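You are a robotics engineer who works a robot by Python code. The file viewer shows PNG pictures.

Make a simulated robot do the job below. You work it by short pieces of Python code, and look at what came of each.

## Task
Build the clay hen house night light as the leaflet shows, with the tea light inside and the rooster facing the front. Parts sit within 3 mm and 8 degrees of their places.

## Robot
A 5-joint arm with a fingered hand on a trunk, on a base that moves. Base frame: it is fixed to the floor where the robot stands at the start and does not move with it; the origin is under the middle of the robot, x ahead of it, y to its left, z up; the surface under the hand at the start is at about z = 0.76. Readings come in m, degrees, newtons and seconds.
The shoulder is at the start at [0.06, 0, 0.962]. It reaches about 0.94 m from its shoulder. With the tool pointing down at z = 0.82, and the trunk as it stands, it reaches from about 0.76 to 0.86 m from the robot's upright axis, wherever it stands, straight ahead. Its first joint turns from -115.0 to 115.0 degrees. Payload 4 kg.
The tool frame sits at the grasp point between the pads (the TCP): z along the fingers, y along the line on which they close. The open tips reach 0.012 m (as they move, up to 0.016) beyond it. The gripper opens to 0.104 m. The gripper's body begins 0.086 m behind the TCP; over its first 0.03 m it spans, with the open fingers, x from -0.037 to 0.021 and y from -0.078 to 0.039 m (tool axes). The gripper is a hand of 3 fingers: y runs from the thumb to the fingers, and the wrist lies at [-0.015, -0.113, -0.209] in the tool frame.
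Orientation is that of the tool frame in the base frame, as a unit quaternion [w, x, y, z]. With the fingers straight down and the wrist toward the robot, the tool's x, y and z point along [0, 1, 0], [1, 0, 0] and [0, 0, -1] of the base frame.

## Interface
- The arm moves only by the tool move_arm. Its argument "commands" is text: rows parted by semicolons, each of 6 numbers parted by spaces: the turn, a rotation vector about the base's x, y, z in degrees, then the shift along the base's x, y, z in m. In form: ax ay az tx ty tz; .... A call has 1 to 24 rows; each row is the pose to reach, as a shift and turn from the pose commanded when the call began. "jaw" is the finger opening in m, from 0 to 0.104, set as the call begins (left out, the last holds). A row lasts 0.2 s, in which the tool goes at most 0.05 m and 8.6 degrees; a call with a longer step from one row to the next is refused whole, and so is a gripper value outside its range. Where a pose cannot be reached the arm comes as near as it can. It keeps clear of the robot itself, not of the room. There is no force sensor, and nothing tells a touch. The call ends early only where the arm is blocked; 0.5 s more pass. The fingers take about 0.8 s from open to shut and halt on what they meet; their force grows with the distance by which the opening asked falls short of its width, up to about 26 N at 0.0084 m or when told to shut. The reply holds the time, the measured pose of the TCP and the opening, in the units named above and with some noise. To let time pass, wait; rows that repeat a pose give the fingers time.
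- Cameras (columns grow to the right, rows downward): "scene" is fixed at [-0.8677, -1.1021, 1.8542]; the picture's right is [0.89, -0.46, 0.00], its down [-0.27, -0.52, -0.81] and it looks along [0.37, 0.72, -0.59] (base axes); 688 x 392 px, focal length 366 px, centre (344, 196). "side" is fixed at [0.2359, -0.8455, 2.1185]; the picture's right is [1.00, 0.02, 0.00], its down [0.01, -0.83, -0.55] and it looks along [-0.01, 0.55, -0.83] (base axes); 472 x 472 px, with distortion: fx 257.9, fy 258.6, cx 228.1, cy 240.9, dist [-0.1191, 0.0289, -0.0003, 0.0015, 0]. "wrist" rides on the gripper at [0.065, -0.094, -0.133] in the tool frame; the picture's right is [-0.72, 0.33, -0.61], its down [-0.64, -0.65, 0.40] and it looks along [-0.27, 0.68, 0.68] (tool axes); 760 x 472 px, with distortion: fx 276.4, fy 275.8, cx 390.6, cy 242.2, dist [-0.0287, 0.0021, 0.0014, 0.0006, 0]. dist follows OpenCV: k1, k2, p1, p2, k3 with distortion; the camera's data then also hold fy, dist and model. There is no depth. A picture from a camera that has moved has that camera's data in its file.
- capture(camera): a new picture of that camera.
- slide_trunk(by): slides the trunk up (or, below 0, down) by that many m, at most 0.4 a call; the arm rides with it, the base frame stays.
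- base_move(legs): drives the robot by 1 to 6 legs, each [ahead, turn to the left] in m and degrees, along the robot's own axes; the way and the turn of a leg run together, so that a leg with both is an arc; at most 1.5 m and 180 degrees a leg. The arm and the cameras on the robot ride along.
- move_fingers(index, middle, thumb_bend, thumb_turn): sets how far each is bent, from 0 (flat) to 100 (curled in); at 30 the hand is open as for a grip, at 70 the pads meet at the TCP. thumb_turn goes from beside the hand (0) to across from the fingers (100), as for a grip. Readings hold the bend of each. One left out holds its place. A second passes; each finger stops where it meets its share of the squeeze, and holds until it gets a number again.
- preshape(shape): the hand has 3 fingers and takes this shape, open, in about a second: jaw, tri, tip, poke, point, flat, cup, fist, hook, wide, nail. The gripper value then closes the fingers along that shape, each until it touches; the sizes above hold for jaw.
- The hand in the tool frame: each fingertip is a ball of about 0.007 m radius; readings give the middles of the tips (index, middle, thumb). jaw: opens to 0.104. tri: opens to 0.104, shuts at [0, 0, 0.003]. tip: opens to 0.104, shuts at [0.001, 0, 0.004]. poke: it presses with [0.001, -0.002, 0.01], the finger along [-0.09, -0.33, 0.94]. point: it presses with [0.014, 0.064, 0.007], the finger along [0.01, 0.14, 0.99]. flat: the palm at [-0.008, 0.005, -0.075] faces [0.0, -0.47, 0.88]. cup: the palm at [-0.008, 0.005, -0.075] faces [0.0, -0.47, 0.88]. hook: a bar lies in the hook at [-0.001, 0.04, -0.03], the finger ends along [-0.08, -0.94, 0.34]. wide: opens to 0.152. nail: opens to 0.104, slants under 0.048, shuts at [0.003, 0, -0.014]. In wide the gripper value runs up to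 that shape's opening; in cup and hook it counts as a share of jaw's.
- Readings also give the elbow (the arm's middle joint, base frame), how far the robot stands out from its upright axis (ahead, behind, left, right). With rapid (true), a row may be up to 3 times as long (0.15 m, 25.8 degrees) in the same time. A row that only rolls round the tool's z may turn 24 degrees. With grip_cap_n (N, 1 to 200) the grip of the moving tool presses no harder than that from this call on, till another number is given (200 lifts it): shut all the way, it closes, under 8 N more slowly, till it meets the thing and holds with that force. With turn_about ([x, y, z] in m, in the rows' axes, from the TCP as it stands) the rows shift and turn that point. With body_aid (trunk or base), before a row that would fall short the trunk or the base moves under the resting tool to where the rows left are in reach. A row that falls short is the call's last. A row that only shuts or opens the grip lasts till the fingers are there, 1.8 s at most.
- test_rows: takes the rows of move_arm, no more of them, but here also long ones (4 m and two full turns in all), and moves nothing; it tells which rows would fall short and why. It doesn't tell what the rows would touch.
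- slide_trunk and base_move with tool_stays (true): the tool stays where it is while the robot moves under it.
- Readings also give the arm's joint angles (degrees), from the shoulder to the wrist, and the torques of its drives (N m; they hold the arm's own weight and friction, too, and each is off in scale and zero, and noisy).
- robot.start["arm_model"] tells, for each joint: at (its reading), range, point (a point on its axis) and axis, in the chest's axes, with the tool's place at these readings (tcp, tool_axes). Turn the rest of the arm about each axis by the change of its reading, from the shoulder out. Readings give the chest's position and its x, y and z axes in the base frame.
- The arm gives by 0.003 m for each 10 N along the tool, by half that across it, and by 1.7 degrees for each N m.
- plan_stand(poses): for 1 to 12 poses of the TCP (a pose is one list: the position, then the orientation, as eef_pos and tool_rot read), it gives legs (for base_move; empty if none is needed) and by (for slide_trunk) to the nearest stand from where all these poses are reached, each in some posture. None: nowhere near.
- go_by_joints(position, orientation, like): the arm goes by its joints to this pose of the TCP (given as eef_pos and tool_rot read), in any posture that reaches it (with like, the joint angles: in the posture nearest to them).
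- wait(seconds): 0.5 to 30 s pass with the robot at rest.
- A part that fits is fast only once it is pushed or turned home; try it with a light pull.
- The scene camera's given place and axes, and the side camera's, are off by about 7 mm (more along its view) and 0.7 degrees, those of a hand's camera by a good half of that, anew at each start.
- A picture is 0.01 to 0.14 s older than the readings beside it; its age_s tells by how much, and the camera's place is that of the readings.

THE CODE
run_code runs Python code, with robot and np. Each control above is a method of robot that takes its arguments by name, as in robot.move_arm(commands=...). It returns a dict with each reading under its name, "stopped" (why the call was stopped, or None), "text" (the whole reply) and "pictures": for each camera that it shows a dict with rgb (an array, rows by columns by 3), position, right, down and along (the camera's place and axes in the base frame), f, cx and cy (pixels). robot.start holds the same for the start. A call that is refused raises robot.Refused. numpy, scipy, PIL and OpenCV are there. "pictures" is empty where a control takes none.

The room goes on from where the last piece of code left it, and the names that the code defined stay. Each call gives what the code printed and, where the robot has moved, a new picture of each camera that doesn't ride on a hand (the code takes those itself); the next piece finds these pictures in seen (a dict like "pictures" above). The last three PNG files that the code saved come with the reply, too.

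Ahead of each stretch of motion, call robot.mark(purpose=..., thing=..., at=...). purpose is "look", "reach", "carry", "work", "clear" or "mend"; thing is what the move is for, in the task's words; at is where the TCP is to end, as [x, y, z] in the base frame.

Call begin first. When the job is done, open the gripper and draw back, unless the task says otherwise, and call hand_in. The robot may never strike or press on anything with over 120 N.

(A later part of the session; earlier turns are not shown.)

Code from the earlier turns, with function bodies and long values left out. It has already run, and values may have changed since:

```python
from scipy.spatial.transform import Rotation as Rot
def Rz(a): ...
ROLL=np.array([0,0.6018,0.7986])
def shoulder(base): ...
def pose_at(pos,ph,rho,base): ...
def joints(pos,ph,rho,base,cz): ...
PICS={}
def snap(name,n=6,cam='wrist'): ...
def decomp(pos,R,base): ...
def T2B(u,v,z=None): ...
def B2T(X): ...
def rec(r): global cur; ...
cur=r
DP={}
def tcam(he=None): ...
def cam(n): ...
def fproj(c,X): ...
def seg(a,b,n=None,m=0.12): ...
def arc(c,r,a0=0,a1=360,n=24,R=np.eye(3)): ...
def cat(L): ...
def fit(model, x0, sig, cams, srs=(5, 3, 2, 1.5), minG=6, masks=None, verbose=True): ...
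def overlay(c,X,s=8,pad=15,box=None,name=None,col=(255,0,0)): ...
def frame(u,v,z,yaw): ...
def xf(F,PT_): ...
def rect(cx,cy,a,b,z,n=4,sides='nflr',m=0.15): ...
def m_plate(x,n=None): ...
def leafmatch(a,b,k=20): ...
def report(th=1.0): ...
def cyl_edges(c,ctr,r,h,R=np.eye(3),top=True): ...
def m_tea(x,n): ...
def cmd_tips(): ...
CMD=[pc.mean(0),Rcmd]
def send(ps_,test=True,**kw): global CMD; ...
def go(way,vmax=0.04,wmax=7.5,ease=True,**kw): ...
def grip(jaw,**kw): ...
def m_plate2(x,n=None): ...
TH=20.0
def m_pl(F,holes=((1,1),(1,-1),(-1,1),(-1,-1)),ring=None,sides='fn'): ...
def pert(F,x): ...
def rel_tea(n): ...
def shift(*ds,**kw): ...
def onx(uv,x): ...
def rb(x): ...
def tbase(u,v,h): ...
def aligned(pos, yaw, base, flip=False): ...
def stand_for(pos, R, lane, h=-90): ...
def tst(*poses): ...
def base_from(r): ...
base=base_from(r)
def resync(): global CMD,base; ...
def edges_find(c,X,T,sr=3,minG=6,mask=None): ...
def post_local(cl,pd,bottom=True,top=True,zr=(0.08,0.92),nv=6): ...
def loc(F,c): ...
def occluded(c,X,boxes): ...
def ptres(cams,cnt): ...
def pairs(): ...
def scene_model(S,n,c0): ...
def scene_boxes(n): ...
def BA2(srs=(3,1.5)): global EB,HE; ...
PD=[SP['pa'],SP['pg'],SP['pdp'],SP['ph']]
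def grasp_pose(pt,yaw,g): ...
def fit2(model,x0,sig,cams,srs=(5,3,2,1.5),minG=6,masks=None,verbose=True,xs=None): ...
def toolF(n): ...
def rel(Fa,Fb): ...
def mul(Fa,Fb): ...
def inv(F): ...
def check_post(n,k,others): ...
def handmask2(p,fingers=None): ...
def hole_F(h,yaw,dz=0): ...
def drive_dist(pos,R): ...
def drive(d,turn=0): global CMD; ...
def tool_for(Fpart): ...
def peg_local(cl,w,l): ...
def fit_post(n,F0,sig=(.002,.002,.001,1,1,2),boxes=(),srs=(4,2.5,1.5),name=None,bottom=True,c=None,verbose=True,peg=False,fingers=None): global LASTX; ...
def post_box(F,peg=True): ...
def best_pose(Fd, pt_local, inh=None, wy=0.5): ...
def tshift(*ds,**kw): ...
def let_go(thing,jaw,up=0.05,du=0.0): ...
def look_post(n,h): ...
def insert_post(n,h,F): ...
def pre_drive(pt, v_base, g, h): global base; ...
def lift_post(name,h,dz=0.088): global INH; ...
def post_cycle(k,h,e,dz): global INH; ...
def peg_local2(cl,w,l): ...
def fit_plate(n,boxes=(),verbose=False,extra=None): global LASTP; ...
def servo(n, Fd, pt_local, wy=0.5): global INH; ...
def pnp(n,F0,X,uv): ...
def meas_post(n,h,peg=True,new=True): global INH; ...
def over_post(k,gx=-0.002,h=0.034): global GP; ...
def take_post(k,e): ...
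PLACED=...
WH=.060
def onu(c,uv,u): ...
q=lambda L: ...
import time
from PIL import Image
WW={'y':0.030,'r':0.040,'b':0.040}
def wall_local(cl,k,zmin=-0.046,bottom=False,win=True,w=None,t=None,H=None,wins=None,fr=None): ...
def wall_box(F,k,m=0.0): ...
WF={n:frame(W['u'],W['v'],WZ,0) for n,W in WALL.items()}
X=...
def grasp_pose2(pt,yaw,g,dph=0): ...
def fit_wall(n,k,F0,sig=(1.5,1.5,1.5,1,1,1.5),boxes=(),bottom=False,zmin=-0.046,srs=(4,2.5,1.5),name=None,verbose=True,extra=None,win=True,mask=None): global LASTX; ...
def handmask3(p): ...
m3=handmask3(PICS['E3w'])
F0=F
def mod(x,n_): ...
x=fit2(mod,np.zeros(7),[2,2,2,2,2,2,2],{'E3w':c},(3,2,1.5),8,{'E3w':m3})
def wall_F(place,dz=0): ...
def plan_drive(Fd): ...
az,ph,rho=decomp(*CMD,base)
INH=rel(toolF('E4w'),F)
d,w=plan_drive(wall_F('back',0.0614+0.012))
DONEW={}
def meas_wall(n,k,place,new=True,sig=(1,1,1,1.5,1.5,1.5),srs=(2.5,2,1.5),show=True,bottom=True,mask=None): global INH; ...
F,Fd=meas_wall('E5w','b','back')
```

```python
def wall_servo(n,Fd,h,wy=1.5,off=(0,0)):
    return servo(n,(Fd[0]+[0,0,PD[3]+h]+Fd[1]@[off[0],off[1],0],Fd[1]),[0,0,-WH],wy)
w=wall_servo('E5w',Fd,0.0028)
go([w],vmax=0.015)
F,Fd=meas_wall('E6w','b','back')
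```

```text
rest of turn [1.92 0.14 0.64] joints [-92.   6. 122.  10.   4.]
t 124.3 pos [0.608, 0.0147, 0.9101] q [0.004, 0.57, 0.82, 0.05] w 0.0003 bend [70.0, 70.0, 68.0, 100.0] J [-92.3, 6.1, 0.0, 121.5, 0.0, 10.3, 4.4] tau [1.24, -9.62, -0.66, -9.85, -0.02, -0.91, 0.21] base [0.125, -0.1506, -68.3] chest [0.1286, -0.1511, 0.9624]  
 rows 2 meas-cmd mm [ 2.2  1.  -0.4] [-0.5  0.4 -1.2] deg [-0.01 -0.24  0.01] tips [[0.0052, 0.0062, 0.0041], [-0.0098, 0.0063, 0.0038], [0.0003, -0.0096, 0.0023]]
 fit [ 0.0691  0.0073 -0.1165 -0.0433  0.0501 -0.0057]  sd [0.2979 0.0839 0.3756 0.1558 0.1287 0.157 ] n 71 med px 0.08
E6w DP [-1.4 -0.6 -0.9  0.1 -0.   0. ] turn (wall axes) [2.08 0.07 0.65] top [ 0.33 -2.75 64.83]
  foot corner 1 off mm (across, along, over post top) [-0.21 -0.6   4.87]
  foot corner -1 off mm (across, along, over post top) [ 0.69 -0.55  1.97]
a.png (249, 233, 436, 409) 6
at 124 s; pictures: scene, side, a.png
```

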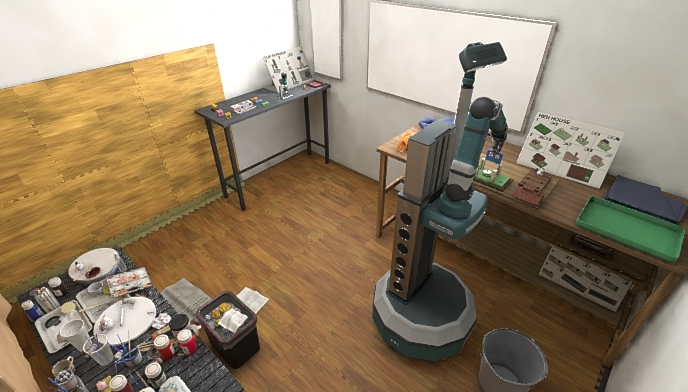

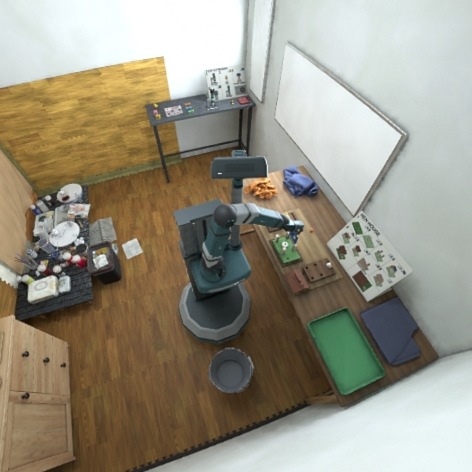

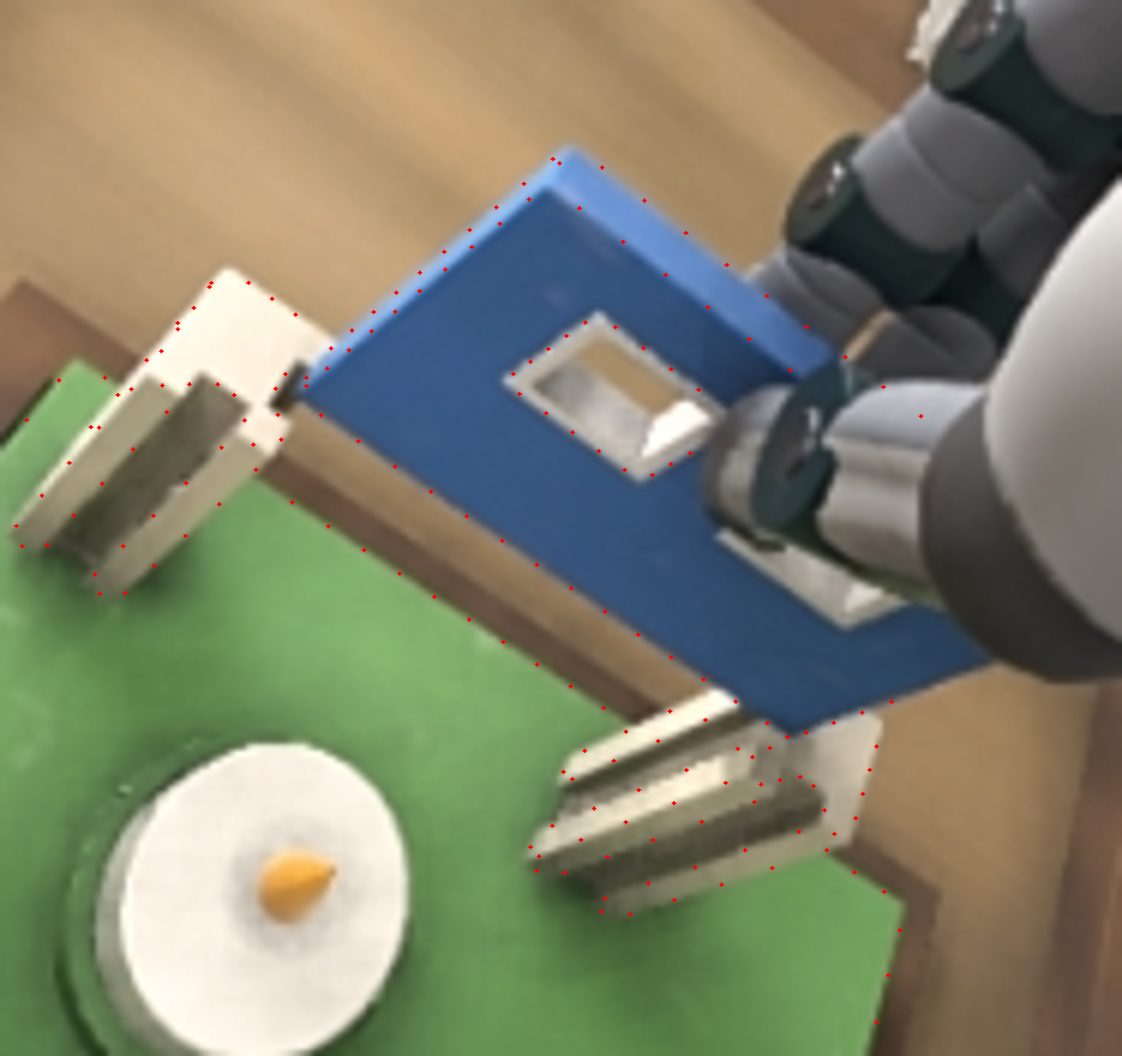

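```python
robot.mark(purpose='carry',thing='blue back wall',at=list(CMD[0]+[0,0,-0.064]))
tshift([-0.25,0.6,-1],[-0.25,0.6,-4.5],[-0.25,0.7,-9])
F,Fd=meas_wall('E7w','b','back')
```

```text
t 125.3 pos [0.6078, 0.0163, 0.9021] q [0.002, 0.57, 0.82, 0.051] w 0.0003 bend [70.0, 70.0, 68.0, 100.0] J [-92.4, 6.9, 0.0, 122.2, 0.0, 8.8, 4.5] tau [0.52, -10.29, -0.04, -9.71, 0.1, -1.21, 0.07] base [0.125, -0.1506, -68.3] chest [0.1286, -0.1511, 0.9624]  
 rows 3 meas-cmd mm [ 1.   0.8 -1.7] [-0.2  1.4 -0.2] deg [ 0.08 -0.08  0.04] tips [[0.0052, 0.0062, 0.0041], [-0.0098, 0.0063, 0.0038], [0.0003, -0.0096, 0.0023]]
 fit [-0.082   0.0039  0.0552 -0.0692  0.0305 -0.0022]  sd [0.3232 0.0924 0.3981 0.1894 0.1387 0.1671] n 69 med px 0.09
E7w DP [-0.4 -0.4 -0.3  0.  -0.  -0.1] turn (wall axes) [2.11 0.23 0.67] top [-0.16 -1.87 55.22]
  foot corner 1 off mm (across, along, over post top) [-0.88  0.31 -4.71]
  foot corner -1 off mm (across, along, over post top) [ 0.05  0.37 -7.66]
a.png (249, 233, 436, 409) 6
at 125 s; pictures: scene, side, a.png
```

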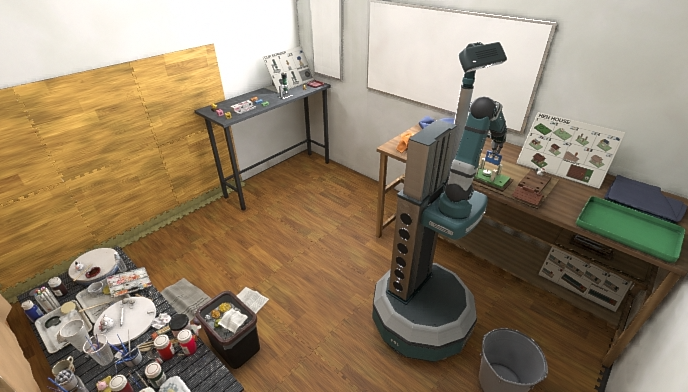

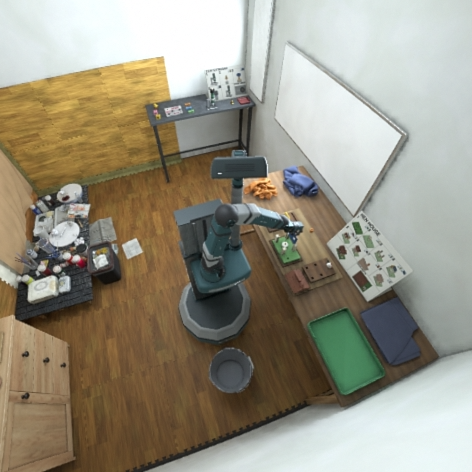

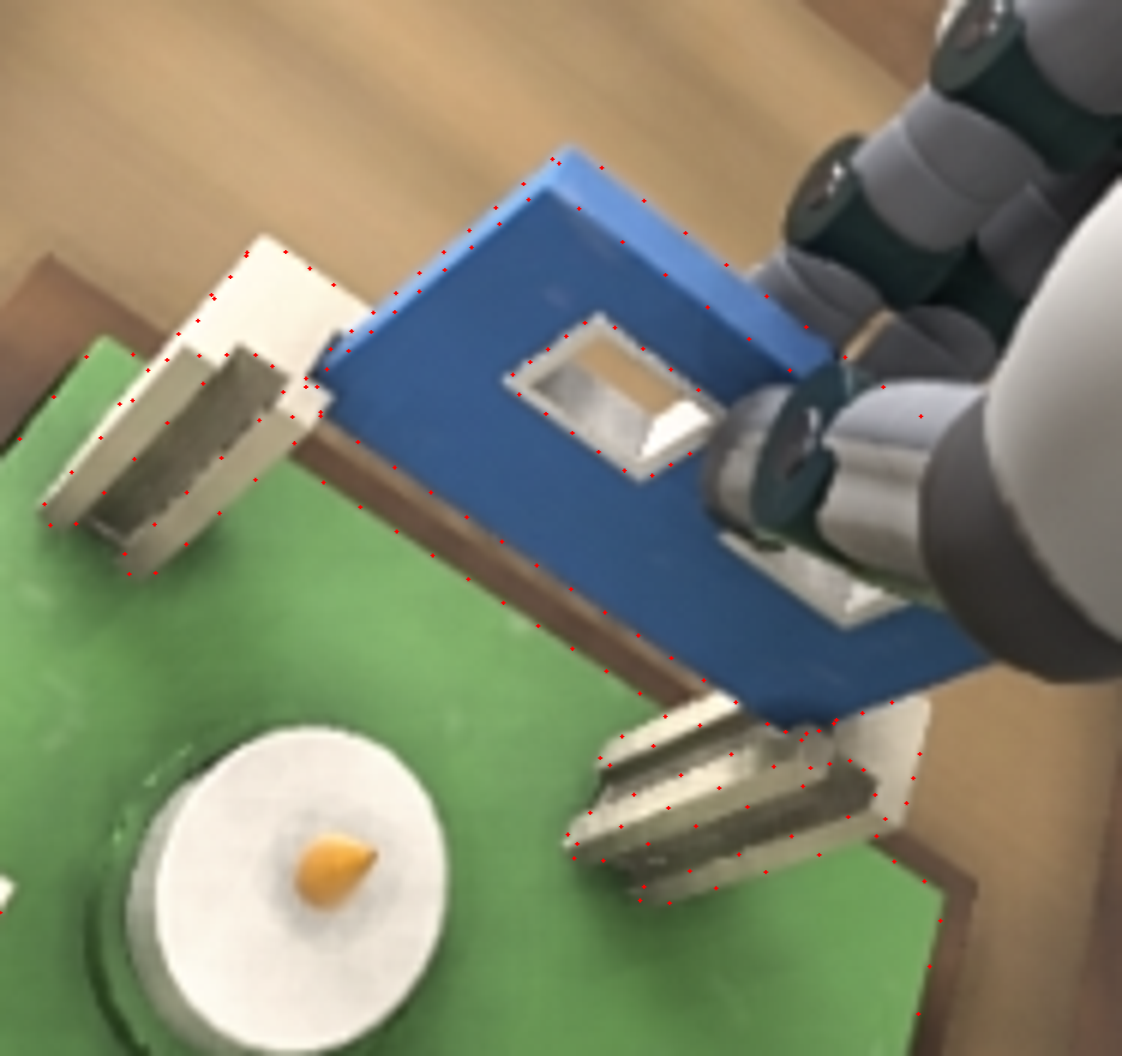

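```python
tshift([0.3,0.1,-8],[0.4,0.3,-22],[0.4,0.5,-36],[0.4,0.7,-47],[0.4,0.75,-52],[0.4,0.75,-54.3])
F,Fd=meas_wall('E8w','b','back')
```

```text
t 126.7 pos [0.6093, 0.015, 0.8484] q [0.003, 0.57, 0.82, 0.052] w 0.0003 bend [70.0, 70.0, 68.0, 100.0] J [-92.4, 12.9, 0.0, 125.1, 0.0, -0.1, 4.5] tau [1.8, -10.52, -0.62, -7.89, 0.06, -0.54, 0.11] base [0.125, -0.1506, -68.3] chest [0.1285, -0.151, 0.9625]  
 rows 6 meas-cmd mm [ 2.9 -0.8  0.4] [ 1.1 -0.8  0.4] deg [ 0.06 -0.18 -0.05] tips [[0.0052, 0.0062, 0.0041], [-0.0098, 0.0063, 0.0038], [0.0003, -0.0096, 0.0023]]
 fit [ 0.6756 -0.0726 -0.7094 -0.2134  0.2134  0.8131]  sd [0.5678 0.1539 0.6562 0.3709 0.1807 0.2359] n 48 med px 0.16
E8w DP [-1.9  0.9 -1.3  0.   0.  -0.1] turn (wall axes) [1.95 0.47 1.48] top [ 1.1  -1.89  1.2 ]
  foot corner 1 off mm (across, along, over post top) [ -0.45   0.1  -58.85]
  foot corner -1 off mm (across, along, over post top) [  1.61   0.17 -61.58]
a.png (258, 234, 436, 409) 6
at 127 s; pictures: scene, side, a.png
```

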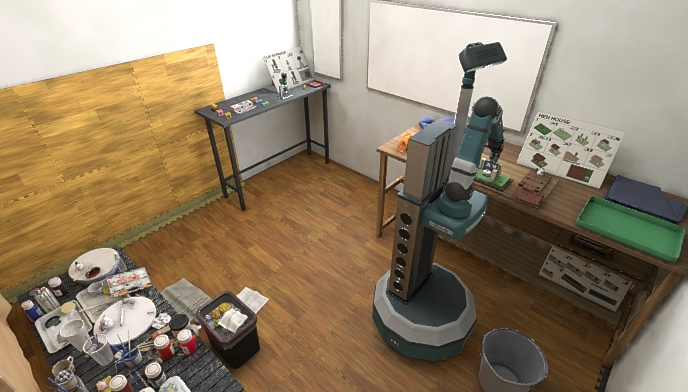

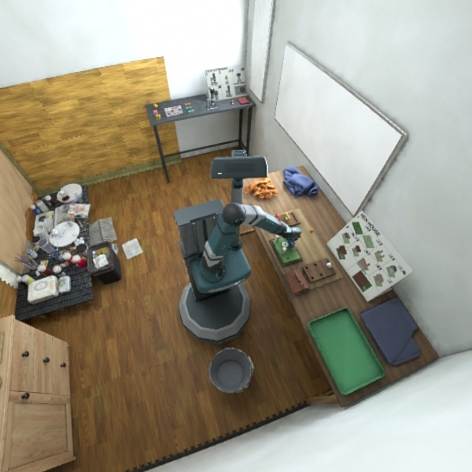

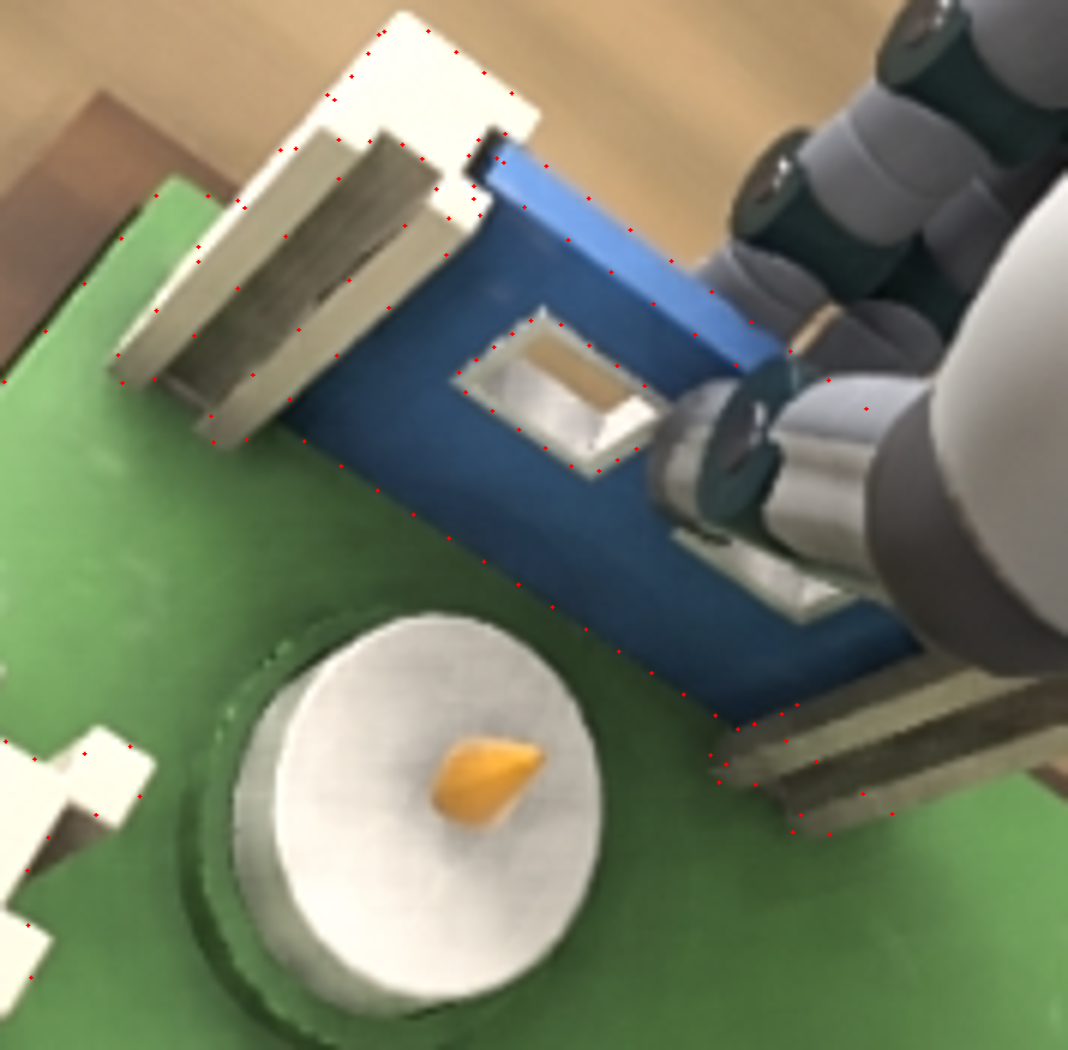

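```python
let_go('blue back wall',0.03,up=0.05)
def look_wall(n,k,place,flip=False,new=True):
    if new: snap(n,3)
    Fd=wall_F(place); wb=[wall_box(G,kk,.0005) for pl,(kk,G) in DONEW.items() if pl!=place]
    fit_plate(n,[wall_box(Fd,k,.001)]+wb); P=LASTP
    bx=wb+[(G,(-.0092,-.0092,0),(.0092,.0092,.0614)) for G in PLACED.values()]
    F=fit_wall(n,k,Fd,sig=(1,1,1,1,1,1),bottom=True,srs=(3,2,1.5),boxes=bx); G=rel(Fd,F)
    print(place,'off mm',(G[0]*1000).round(2),'turn',Rot.from_matrix(G[1]).as_rotvec(degrees=True).round(2),'DP',DP[n].round(1)); DONEW[place]=(k,F)
    overlay(cam(n),np.vstack([LASTX,P]),name='a.png',pad=10,s=7)
look_wall('E9w','b','back')
```

```text
t 128.1 pos [0.6095, 0.0153, 0.8476] q [0.003, 0.57, 0.82, 0.052] w 0.0313 bend [59.0, 58.0, 57.0, 100.0] J [-92.4, 13.0, 0.0, 125.1, 0.0, -0.1, 4.5] tau [0.3, -11.29, -0.31, -9.39, 0.01, -1.03, 0.22] base [0.125, -0.1506, -68.3] chest [0.1286, -0.1511, 0.9624]  
 rows 1 meas-cmd mm [ 2.9 -0.9 -0.2] [ 1.3 -0.5 -0.4] deg [ 0.06 -0.12 -0.07] tips [[0.0058, 0.022, 0.0038], [-0.0111, 0.0224, 0.0044], [0.0005, -0.0227, 0.0028]]
t 129.4 pos [0.6083, 0.0158, 0.8983] q [0.002, 0.57, 0.82, 0.052] w 0.0315 bend [59.0, 58.0, 57.0, 100.0] J [-92.5, 7.3, 0.0, 122.4, 0.0, 8.2, 4.6] tau [1.11, -9.92, -0.23, -9.6, 0.06, -0.87, 0.12] base [0.125, -0.1506, -68.3] chest [0.1287, -0.1511, 0.9624]  
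 rows 4 meas-cmd mm [3.  1.4 0.2] [0.1 0.  0.3] deg [ 0.03 -0.07  0.01] tips [[0.0058, 0.022, 0.0038], [-0.0111, 0.0224, 0.0044], [0.0005, -0.0227, 0.0028]]
 fit [ 1.749  -0.8086  0.8648 -0.1382  0.4721  0.2319]  sd [0.3907 0.1106 0.6322 0.3849 0.1419 0.2464] n 71 med px 0.08
back off mm [ 1.37 -1.36  0.86] turn [0.03 0.49 0.23] DP [-2.5 -0.6 -1.6  0.1  0.  -0.1]
a.png (158, 263, 418, 472) 5
at 129 s; pictures: scene, side, a.png
```

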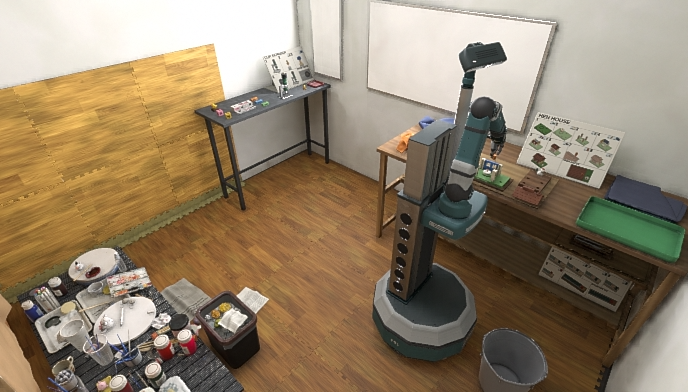

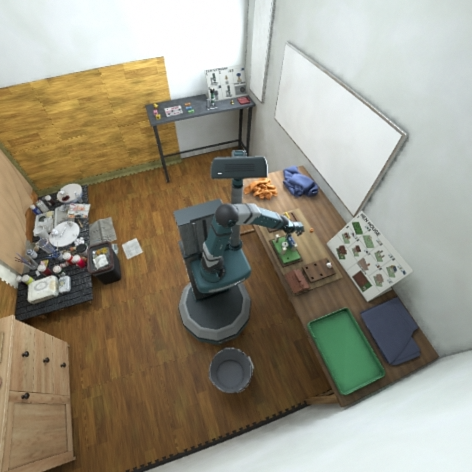

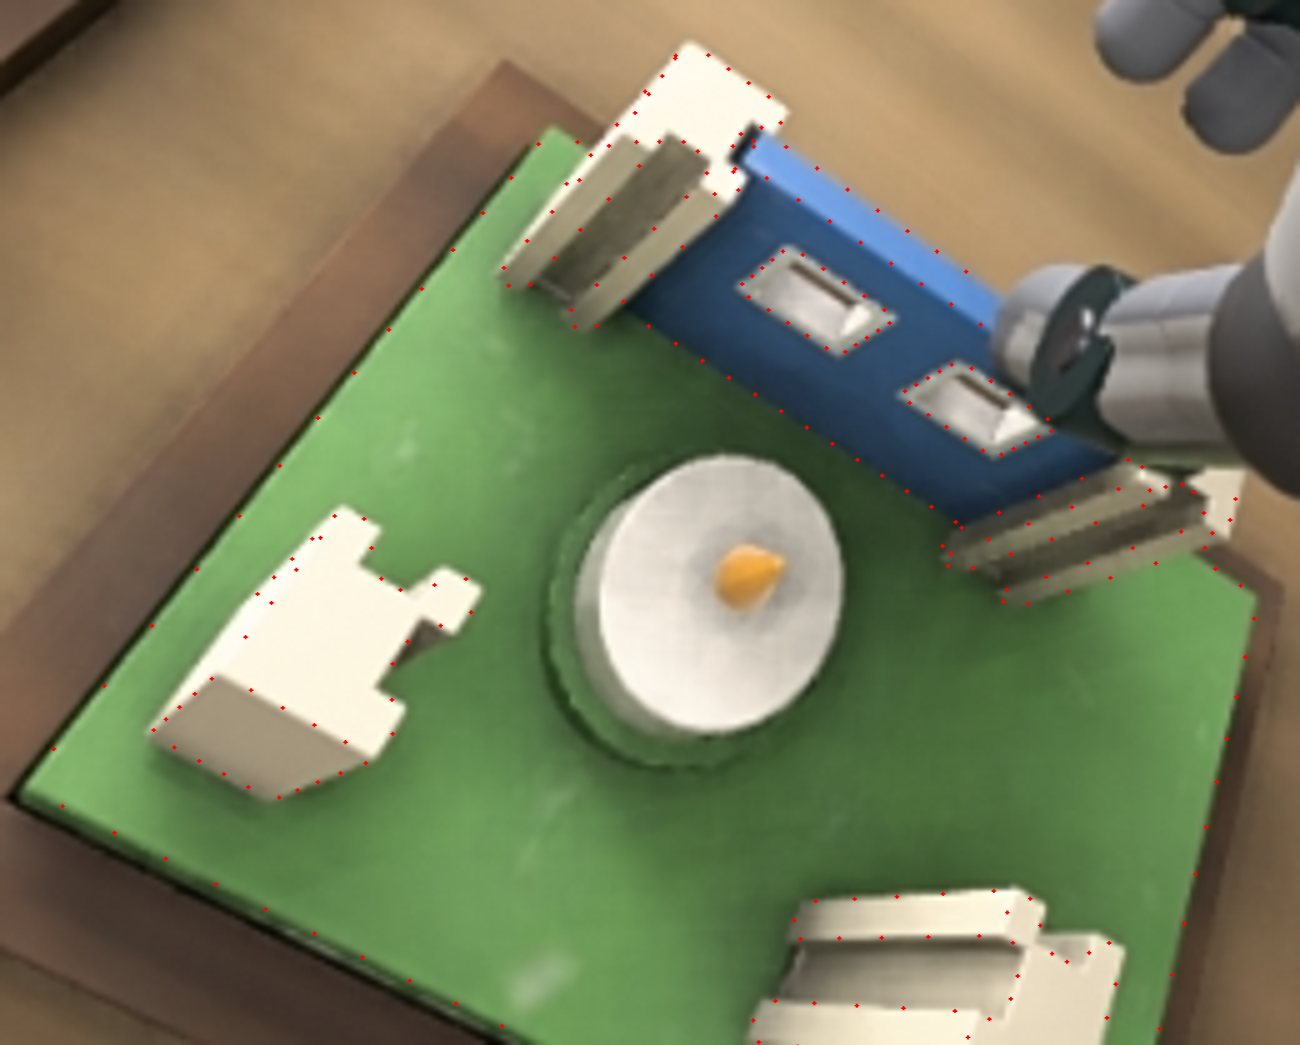

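```python
EV=np.array([0,0.7986,-0.6018])
def ed(r=None):
    ft=np.array((r or cur)['fingertips']); return (np.c_[ft[:,0],ft@EV,ft@ROLL]*1000).round(1).tolist()
robot.mark(purpose='reach',thing='yellow left wall',at=list(WF['y2'][0]))
rec(robot.move_fingers(index=75,middle=75,thumb_bend=50)); print(cur['fingertips'],ed())
time.sleep(0.3); snap('F0w',3); c=tcam(); c['rgb']=PICS['F0w']['rgb']
overlay(c,np.array(cur['fingertips']),box=(320,170,540,380),name='a.png',s=5);
```

```text
t 130.5 pos [0.6083, 0.0157, 0.8983] q [0.002, 0.57, 0.82, 0.052] w 0.0162 bend [75.0, 75.0, 58.0, 100.0] J [-92.5, 7.3, 0.0, 122.4, 0.0, 8.2, 4.6] tau [0.32, -9.86, 0.32, -9.54, 0.02, -0.96, 0.08] base [0.125, -0.1506, -68.3] chest [0.1286, -0.1511, 0.9624]  
[[0.005, -0.0039, -0.0039], [-0.0101, -0.0029, -0.0059], [-0.0023, -0.034, 0.0027]] [[5.0, -0.8, -5.5], [-10.1, 1.2, -6.5], [-2.3, -28.8, -18.3]]
a.png (320, 170, 540, 380) 5
at 130 s; pictures: scene, side, a.png
```

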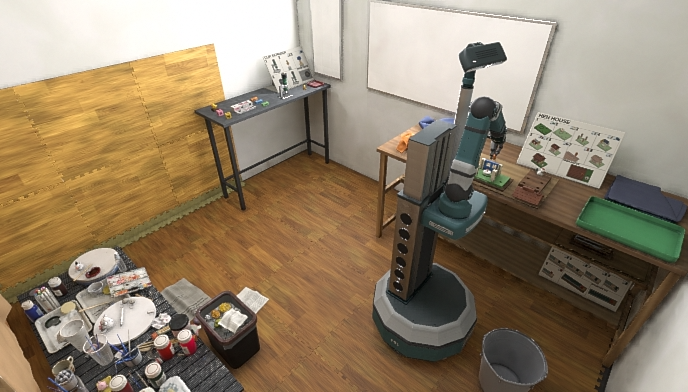

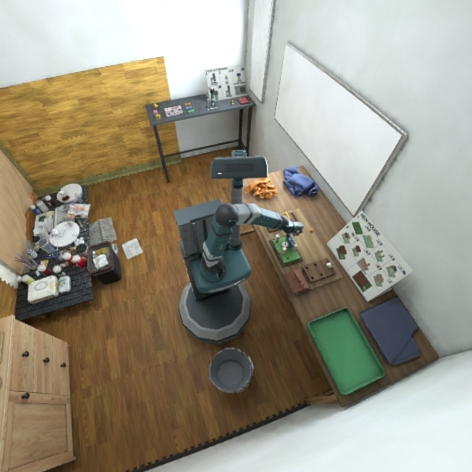

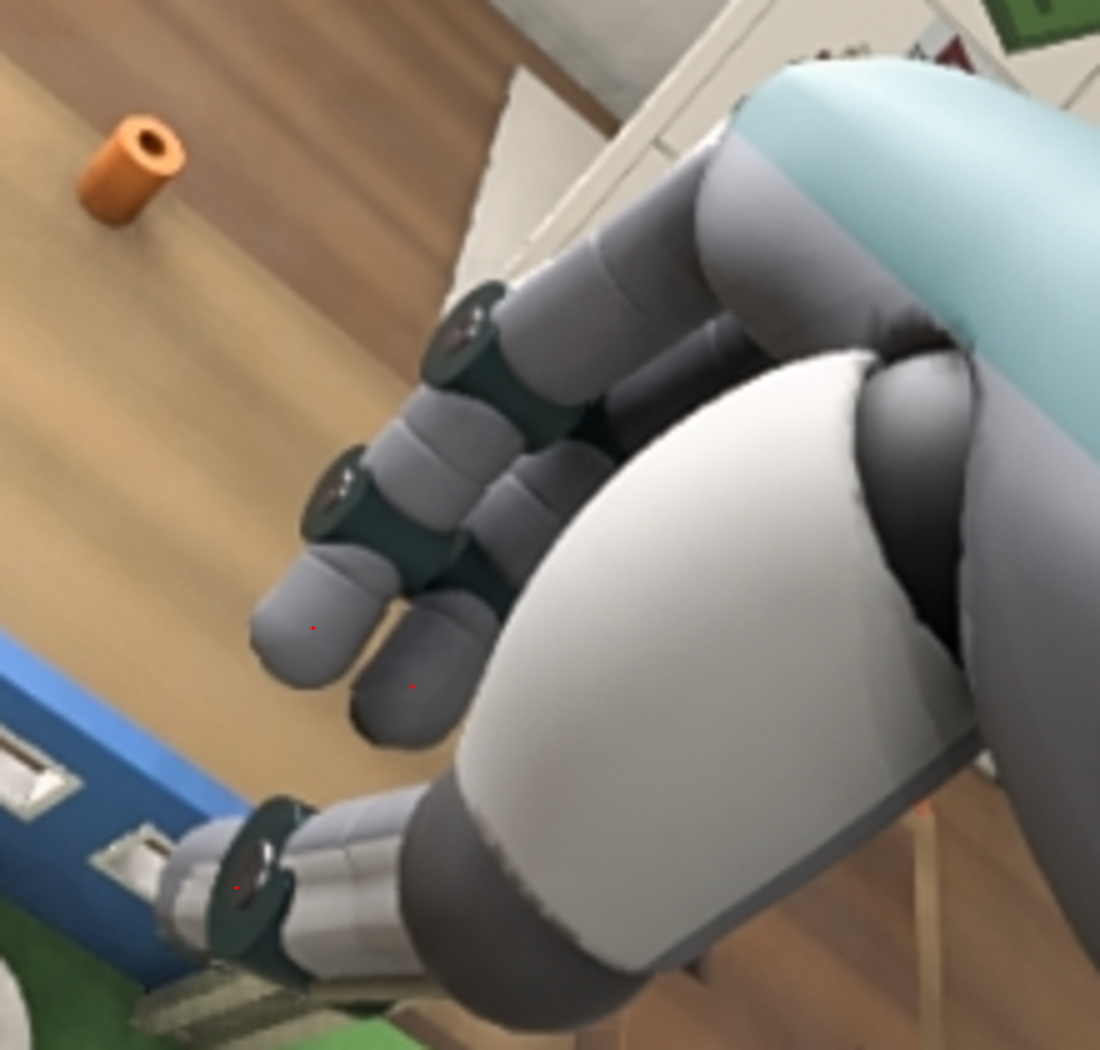

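```python
print(cur['text'])
r=robot.capture(camera='wrist'); print(r['text'][:900]); 
def vpose(pt,yaw,g):
    # roll axis upright, fingers' side towards table azimuth yaw; tool point g=(x,e,d) at pt
    e=np.array([np.cos(np.radians(TH+yaw)),np.sin(np.radians(TH+yaw)),0]); dn=np.array([0,0,-1.]); ex=np.cross(e,dn)
    R=np.c_[ex,e,dn]@np.array([[1,0,0],EV,ROLL]); R=Rot.from_matrix(R).as_matrix()
    pos=np.array(pt)-np.c_[ex,e,dn]@g; az,ph,rho=decomp(pos,R,base)
    return list(pos)+[ph,rho],R
g=np.array([-0.002,-0.0078,-0.008])
for nm,pt,yaw in(('y2',WF['y2'][0]+[0,0,-.0065],0),('y2 up',WF['y2'][0]+[0,0,.09],0),('left up',wall_F('left',.075)[0],90),('left',wall_F('left',-.0065)[0],90),('r',WF['r'][0],0),('front',wall_F('front')[0],0),('y1',WF['y1'][0],0),('right',wall_F('right')[0],-90)):
    w,R=vpose(pt,yaw,g); print(nm,B2T(w[:3]),np.round(w[3:],1),joints(w[:3],w[3],w[4],base,0.9625), np.degrees(Rot.from_matrix(pose_at(w[:3],w[3],w[4],base)[0]@R.T).magnitude()).round(2))
```

```text
time_s: 130.5
eef_pos: [0.6083, 0.0157, 0.8983]
tool_rot: [0.002, 0.57, 0.82, 0.052]
width: 0.0162
shape: fingers
bend: [75.0, 75.0, 58.0, 100.0]
fingertips: [[0.005, -0.0039, -0.0039], [-0.0101, -0.0029, -0.0059], [-0.0023, -0.034, 0.0027]]
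joint angles: [-92.5, 7.3, 0.0, 122.4, 0.0, 8.2, 4.6]
joint torques: [0.32, -9.86, 0.32, -9.54, 0.02, -0.96, 0.08]
elbow: [0.2245, -0.176, 1.2929]
trunk travel left (down, up): [-0.475, 0.515]
robot x, y, heading: [0.125, -0.1506, -68.3]
stands out: [0.286, 0.286, 0.552, 0.326]
chest position: [0.1286, -0.1511, 0.9624]
chest axes: [[0.3658, -0.9307, 0.0], [0.9307, 0.3658, -0.0002], [0.0002, 0.0001, 1.0]]
taken
y2 [ 0.6508 -0.0092  0.8182] [90.  19.8] [-108.3008   56.4478   50.1411   73.4111   19.7694] 0.0
y2 up [ 0.6508 -0.0092  0.9147] [90.  19.8] [-108.3008   54.5196   38.1311   87.3493   19.7694] 0.0
left up [ 0.537  -0.1398  0.9166] [ 90.  -73.7] [-104.8489   22.16     91.9457   65.8942  -73.6787] 0.01
left [ 0.537  -0.1398  0.8351] [ 90.  -73.7] [-104.8489   27.7173   97.7      54.5827  -73.6787] 0.01
r [ 0.5888 -0.0092  0.8247] [90.  21.8] [-110.3172   43.6072   72.4886   63.9042   21.7857] 0.0
front [ 0.5108 -0.192   0.8416] [90.   4.6] [-93.1478  23.5938 103.0273  53.379    4.6171] 0.0
y1 [ 0.5268 -0.0092  0.8247] [90.  24.2] [-112.7643   34.1532   88.9381   56.9087   24.2328] 0.0
right [ 0.541  -0.2477  0.8416] [90.  85.3] [-83.8126  20.7055 107.4565  51.838   85.279 ] 0.01
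at 130 s; pictures: none, as the robot has not moved
```

```python
g=np.array([-0.002,0.0002-0.007-0.003-0.002,-0.008])
w,R=vpose(WF['y2'][0]+[0,0,-.0065],0,g); w=np.array(w); print(B2T(w[:3]))
robot.mark(purpose='reach',thing='yellow left wall',at=list(w[:3]))
az,ph,rho=decomp(*CMD,base)
go([list(T2B(0.615,-0.10,0.895))+[70,12],list(w[:3]+T2B(-0.002,-0.008,0.05))+[89,w[4]],list(w[:3]+[0,0,0.026])+[90,w[4]]])
snap('F1w',3); c=cam('F1w'); print(ed())
F=WF['y2']; X=np.vstack([xf(WF[n],wall_local(loc(WF[n],c),n[0],win=False))[0] for n in('y2','r')])
overlay(c,X,name='a.png',pad=40);
Image.fromarray(PICS['F1w']['rgb']).resize((1520,944),Image.LANCZOS).save('b.png')
```

```text
[ 0.6548 -0.0092  0.8182]
would fall short: row 5, 6, 7, 8 (row 5: the arm would meet the robot's body; short by 0.007 m and 2.0 degrees; another posture of the arm reaches the last pose; with body_aid the robot looks for a place from which the rows are in reach)
fingertips at the last pose, as now bent (base frame): [[0.616, 0.22, 0.85], [0.623, 0.206, 0.851], [0.592, 0.203, 0.862]]
Traceback (most recent call last):
  File "code95", line 5, in <module>
    go([list(T2B(0.615,-0.10,0.895))+[70,12],list(w[:3]+T2B(-0.002,-0.008,0.05))+[89,w[4]],list(w[:3]+[0,0,0.026])+[90,w[4]]])
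    ~~^^^^^^^^^^^^^^^^^^^^^^^^^^^^^^^^^^^^^^^^^^^^^^^^^^^^^^^^^^^^^^^^^^^^^^^^^^^^^^^^^^^^^^^^^^^^^^^^^^^^^^^^^^^^^^^^^^^^^^^^
  File "code19", line 30, in go
    send(path([list(CMD[0])+[ph,rho]]+[list(w) for w in way],base,vmax,wmax,ease),**kw)
    ~~~~^^^^^^^^^^^^^^^^^^^^^^^^^^^^^^^^^^^^^^^^^^^^^^^^^^^^^^^^^^^^^^^^^^^^^^^^^^^^^^^
  File "code19", line 24, in send
    if not t.startswith('every row'): print(t); raise RuntimeError('not in reach')
                                                ^^^^^^^^^^^^^^^^^^^^^^^^^^^^^^^^^^
RuntimeError: not in reach
at 130 s; pictures: scene, side
```

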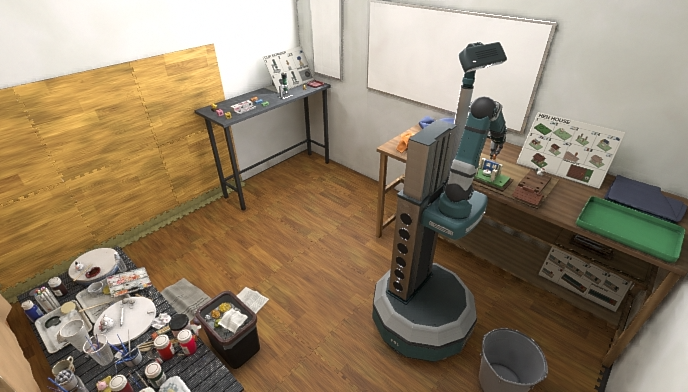

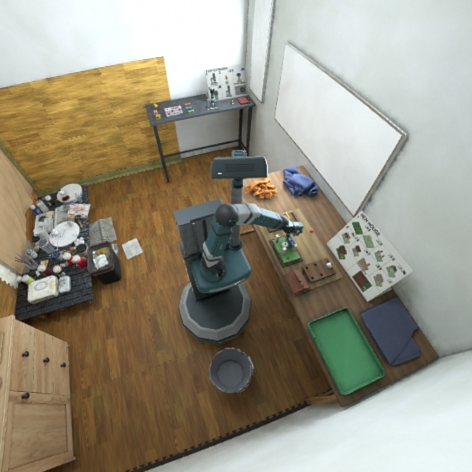

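```python
for r_,z in((0.65,0.82),(0.65,0.915),(0.59,0.82),(0.59,0.92),(0.52,0.82),(0.52,0.92),(0.47,0.92)):
    out=[]
    for a in(10,12,14,16,18,20):
        S=B2T(shoulder(base)); pt=T2B(S[0]+(r_-0.065)*np.cos(np.radians(a))/np.cos(np.radians(14)),S[1]+(r_-0.065)*np.sin(np.radians(a))/np.cos(np.radians(14)),z)
        w_,R_=vpose(pt,0,np.zeros(3)); J=joints(w_[:3],w_[3],w_[4],base,0.9625)
        t=tst((np.array(w_[:3]),R_)); out.append((int(round(J[0])),'ok' if t.startswith('every') else('body' if 'body' in t.split(';')[0] else 'no')))
    print(r_,z,J.round(),out)
```

```text
0.65 0.82 [-106.   51.   60.   69.   18.] [(-97, 'ok'), (-99, 'ok'), (-100, 'ok'), (-102, 'ok'), (-104, 'ok'), (-106, 'body')]
0.65 0.915 [-106.   47.   51.   82.   18.] [(-97, 'ok'), (-99, 'ok'), (-100, 'ok'), (-102, 'ok'), (-104, 'ok'), (-106, 'body')]
0.59 0.82 [-106.   39.   81.   60.   17.] [(-96, 'ok'), (-98, 'ok'), (-100, 'ok'), (-102, 'ok'), (-104, 'body'), (-106, 'body')]
0.59 0.92 [-106.   34.   73.   73.   17.] [(-96, 'ok'), (-98, 'ok'), (-100, 'ok'), (-102, 'ok'), (-104, 'body'), (-106, 'body')]
0.52 0.82 [-106.   28.   99.   52.   17.] [(-96, 'ok'), (-98, 'ok'), (-100, 'ok'), (-102, 'ok'), (-104, 'ok'), (-106, 'body')]
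0.52 0.92 [-106.   21.   93.   66.   17.] [(-96, 'ok'), (-98, 'ok'), (-100, 'ok'), (-102, 'ok'), (-104, 'ok'), (-106, 'body')]
0.47 0.92 [-105.   13.  104.   63.   17.] [(-96, 'ok'), (-98, 'ok'), (-100, 'ok'), (-101, 'ok'), (-103, 'ok'), (-105, 'ok')]
at 130 s; pictures: scene, side
```

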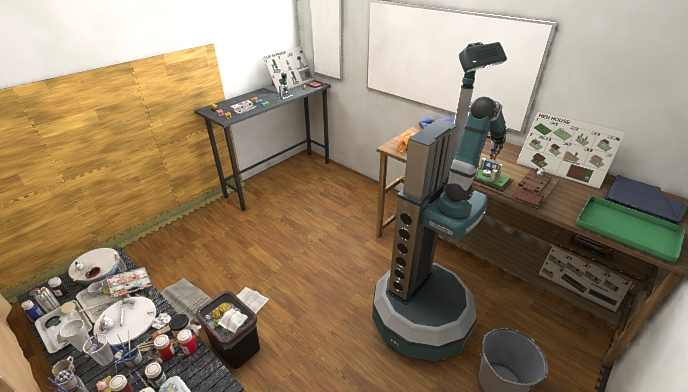

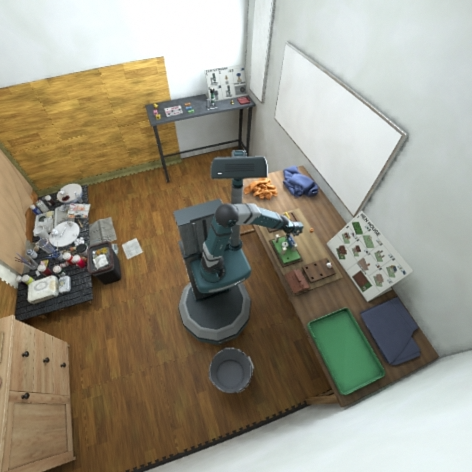

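```python
drive(-0.18)
w,R=vpose(WF['y2'][0]+[0,0,-.0065],0,g); w=np.array(w); print(B2T(w[:3]),w[3:])
go([list(w[:3]+T2B(-0.02,0,0.062))+[78,w[4]],list(w[:3]+[0,0,0.028])+[90,w[4]]])
snap('F1w',3); c=cam('F1w'); print(ed())
F=WF['y2']; X=np.vstack([xf(WF[n],wall_local(loc(WF[n],c),n[0],win=False))[0] for n in('y2','r')])
overlay(c,X,name='a.png',pad=40);
Image.fromarray(PICS['F1w']['rgb']).resize((1520,944),Image.LANCZOS).save('b.png')
```

```text
t 132.0 pos [0.5419, 0.1827, 0.898] q [0.003, 0.571, 0.82, 0.052] w 0.0163 bend [75.0, 75.0, 58.0, 100.0] J [-92.4, 7.3, 0.0, 122.3, 0.0, 8.2, 4.5] tau [-0.27, -9.91, -0.08, -9.53, 0.08, -0.95, 0.26] base [0.0557, 0.0146, -68.8] chest [0.0609, 0.0172, 0.9623]  
base [ 0.0631 -0.0047] -88.65 cmd [ 0.5724 -0.0125  0.8984] off plane [0.03 0.01 0.01]
[ 0.6548 -0.0092  0.8182] [90.      3.6992]
t 133.9 pos [0.6181, 0.2156, 0.8465] q [-0.183, 0.544, 0.776, -0.261] w 0.0163 bend [75.0, 75.0, 58.0, 100.0] J [-92.3, 48.6, 0.0, 60.0, 0.0, 71.6, 3.7] tau [0.39, -19.55, -0.33, -9.89, 0.02, 0.11, 0.05] base [0.0558, 0.0144, -68.7] chest [0.0606, 0.0175, 0.9623]  
 rows 7 meas-cmd mm [ 1.7  0.3 -1.6] [-0.4  0.3  0.3] deg [-0.05  0.09  0.03] tips [[0.005, -0.0039, -0.0039], [-0.0101, -0.0029, -0.0059], [-0.0023, -0.034, 0.0027]]
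[[5.0, -0.8, -5.5], [-10.1, 1.2, -6.5], [-2.3, -28.8, -18.3]]
a.png (217, 228, 443, 453) 5
at 134 s; pictures: scene, side, a.png, b.png
```

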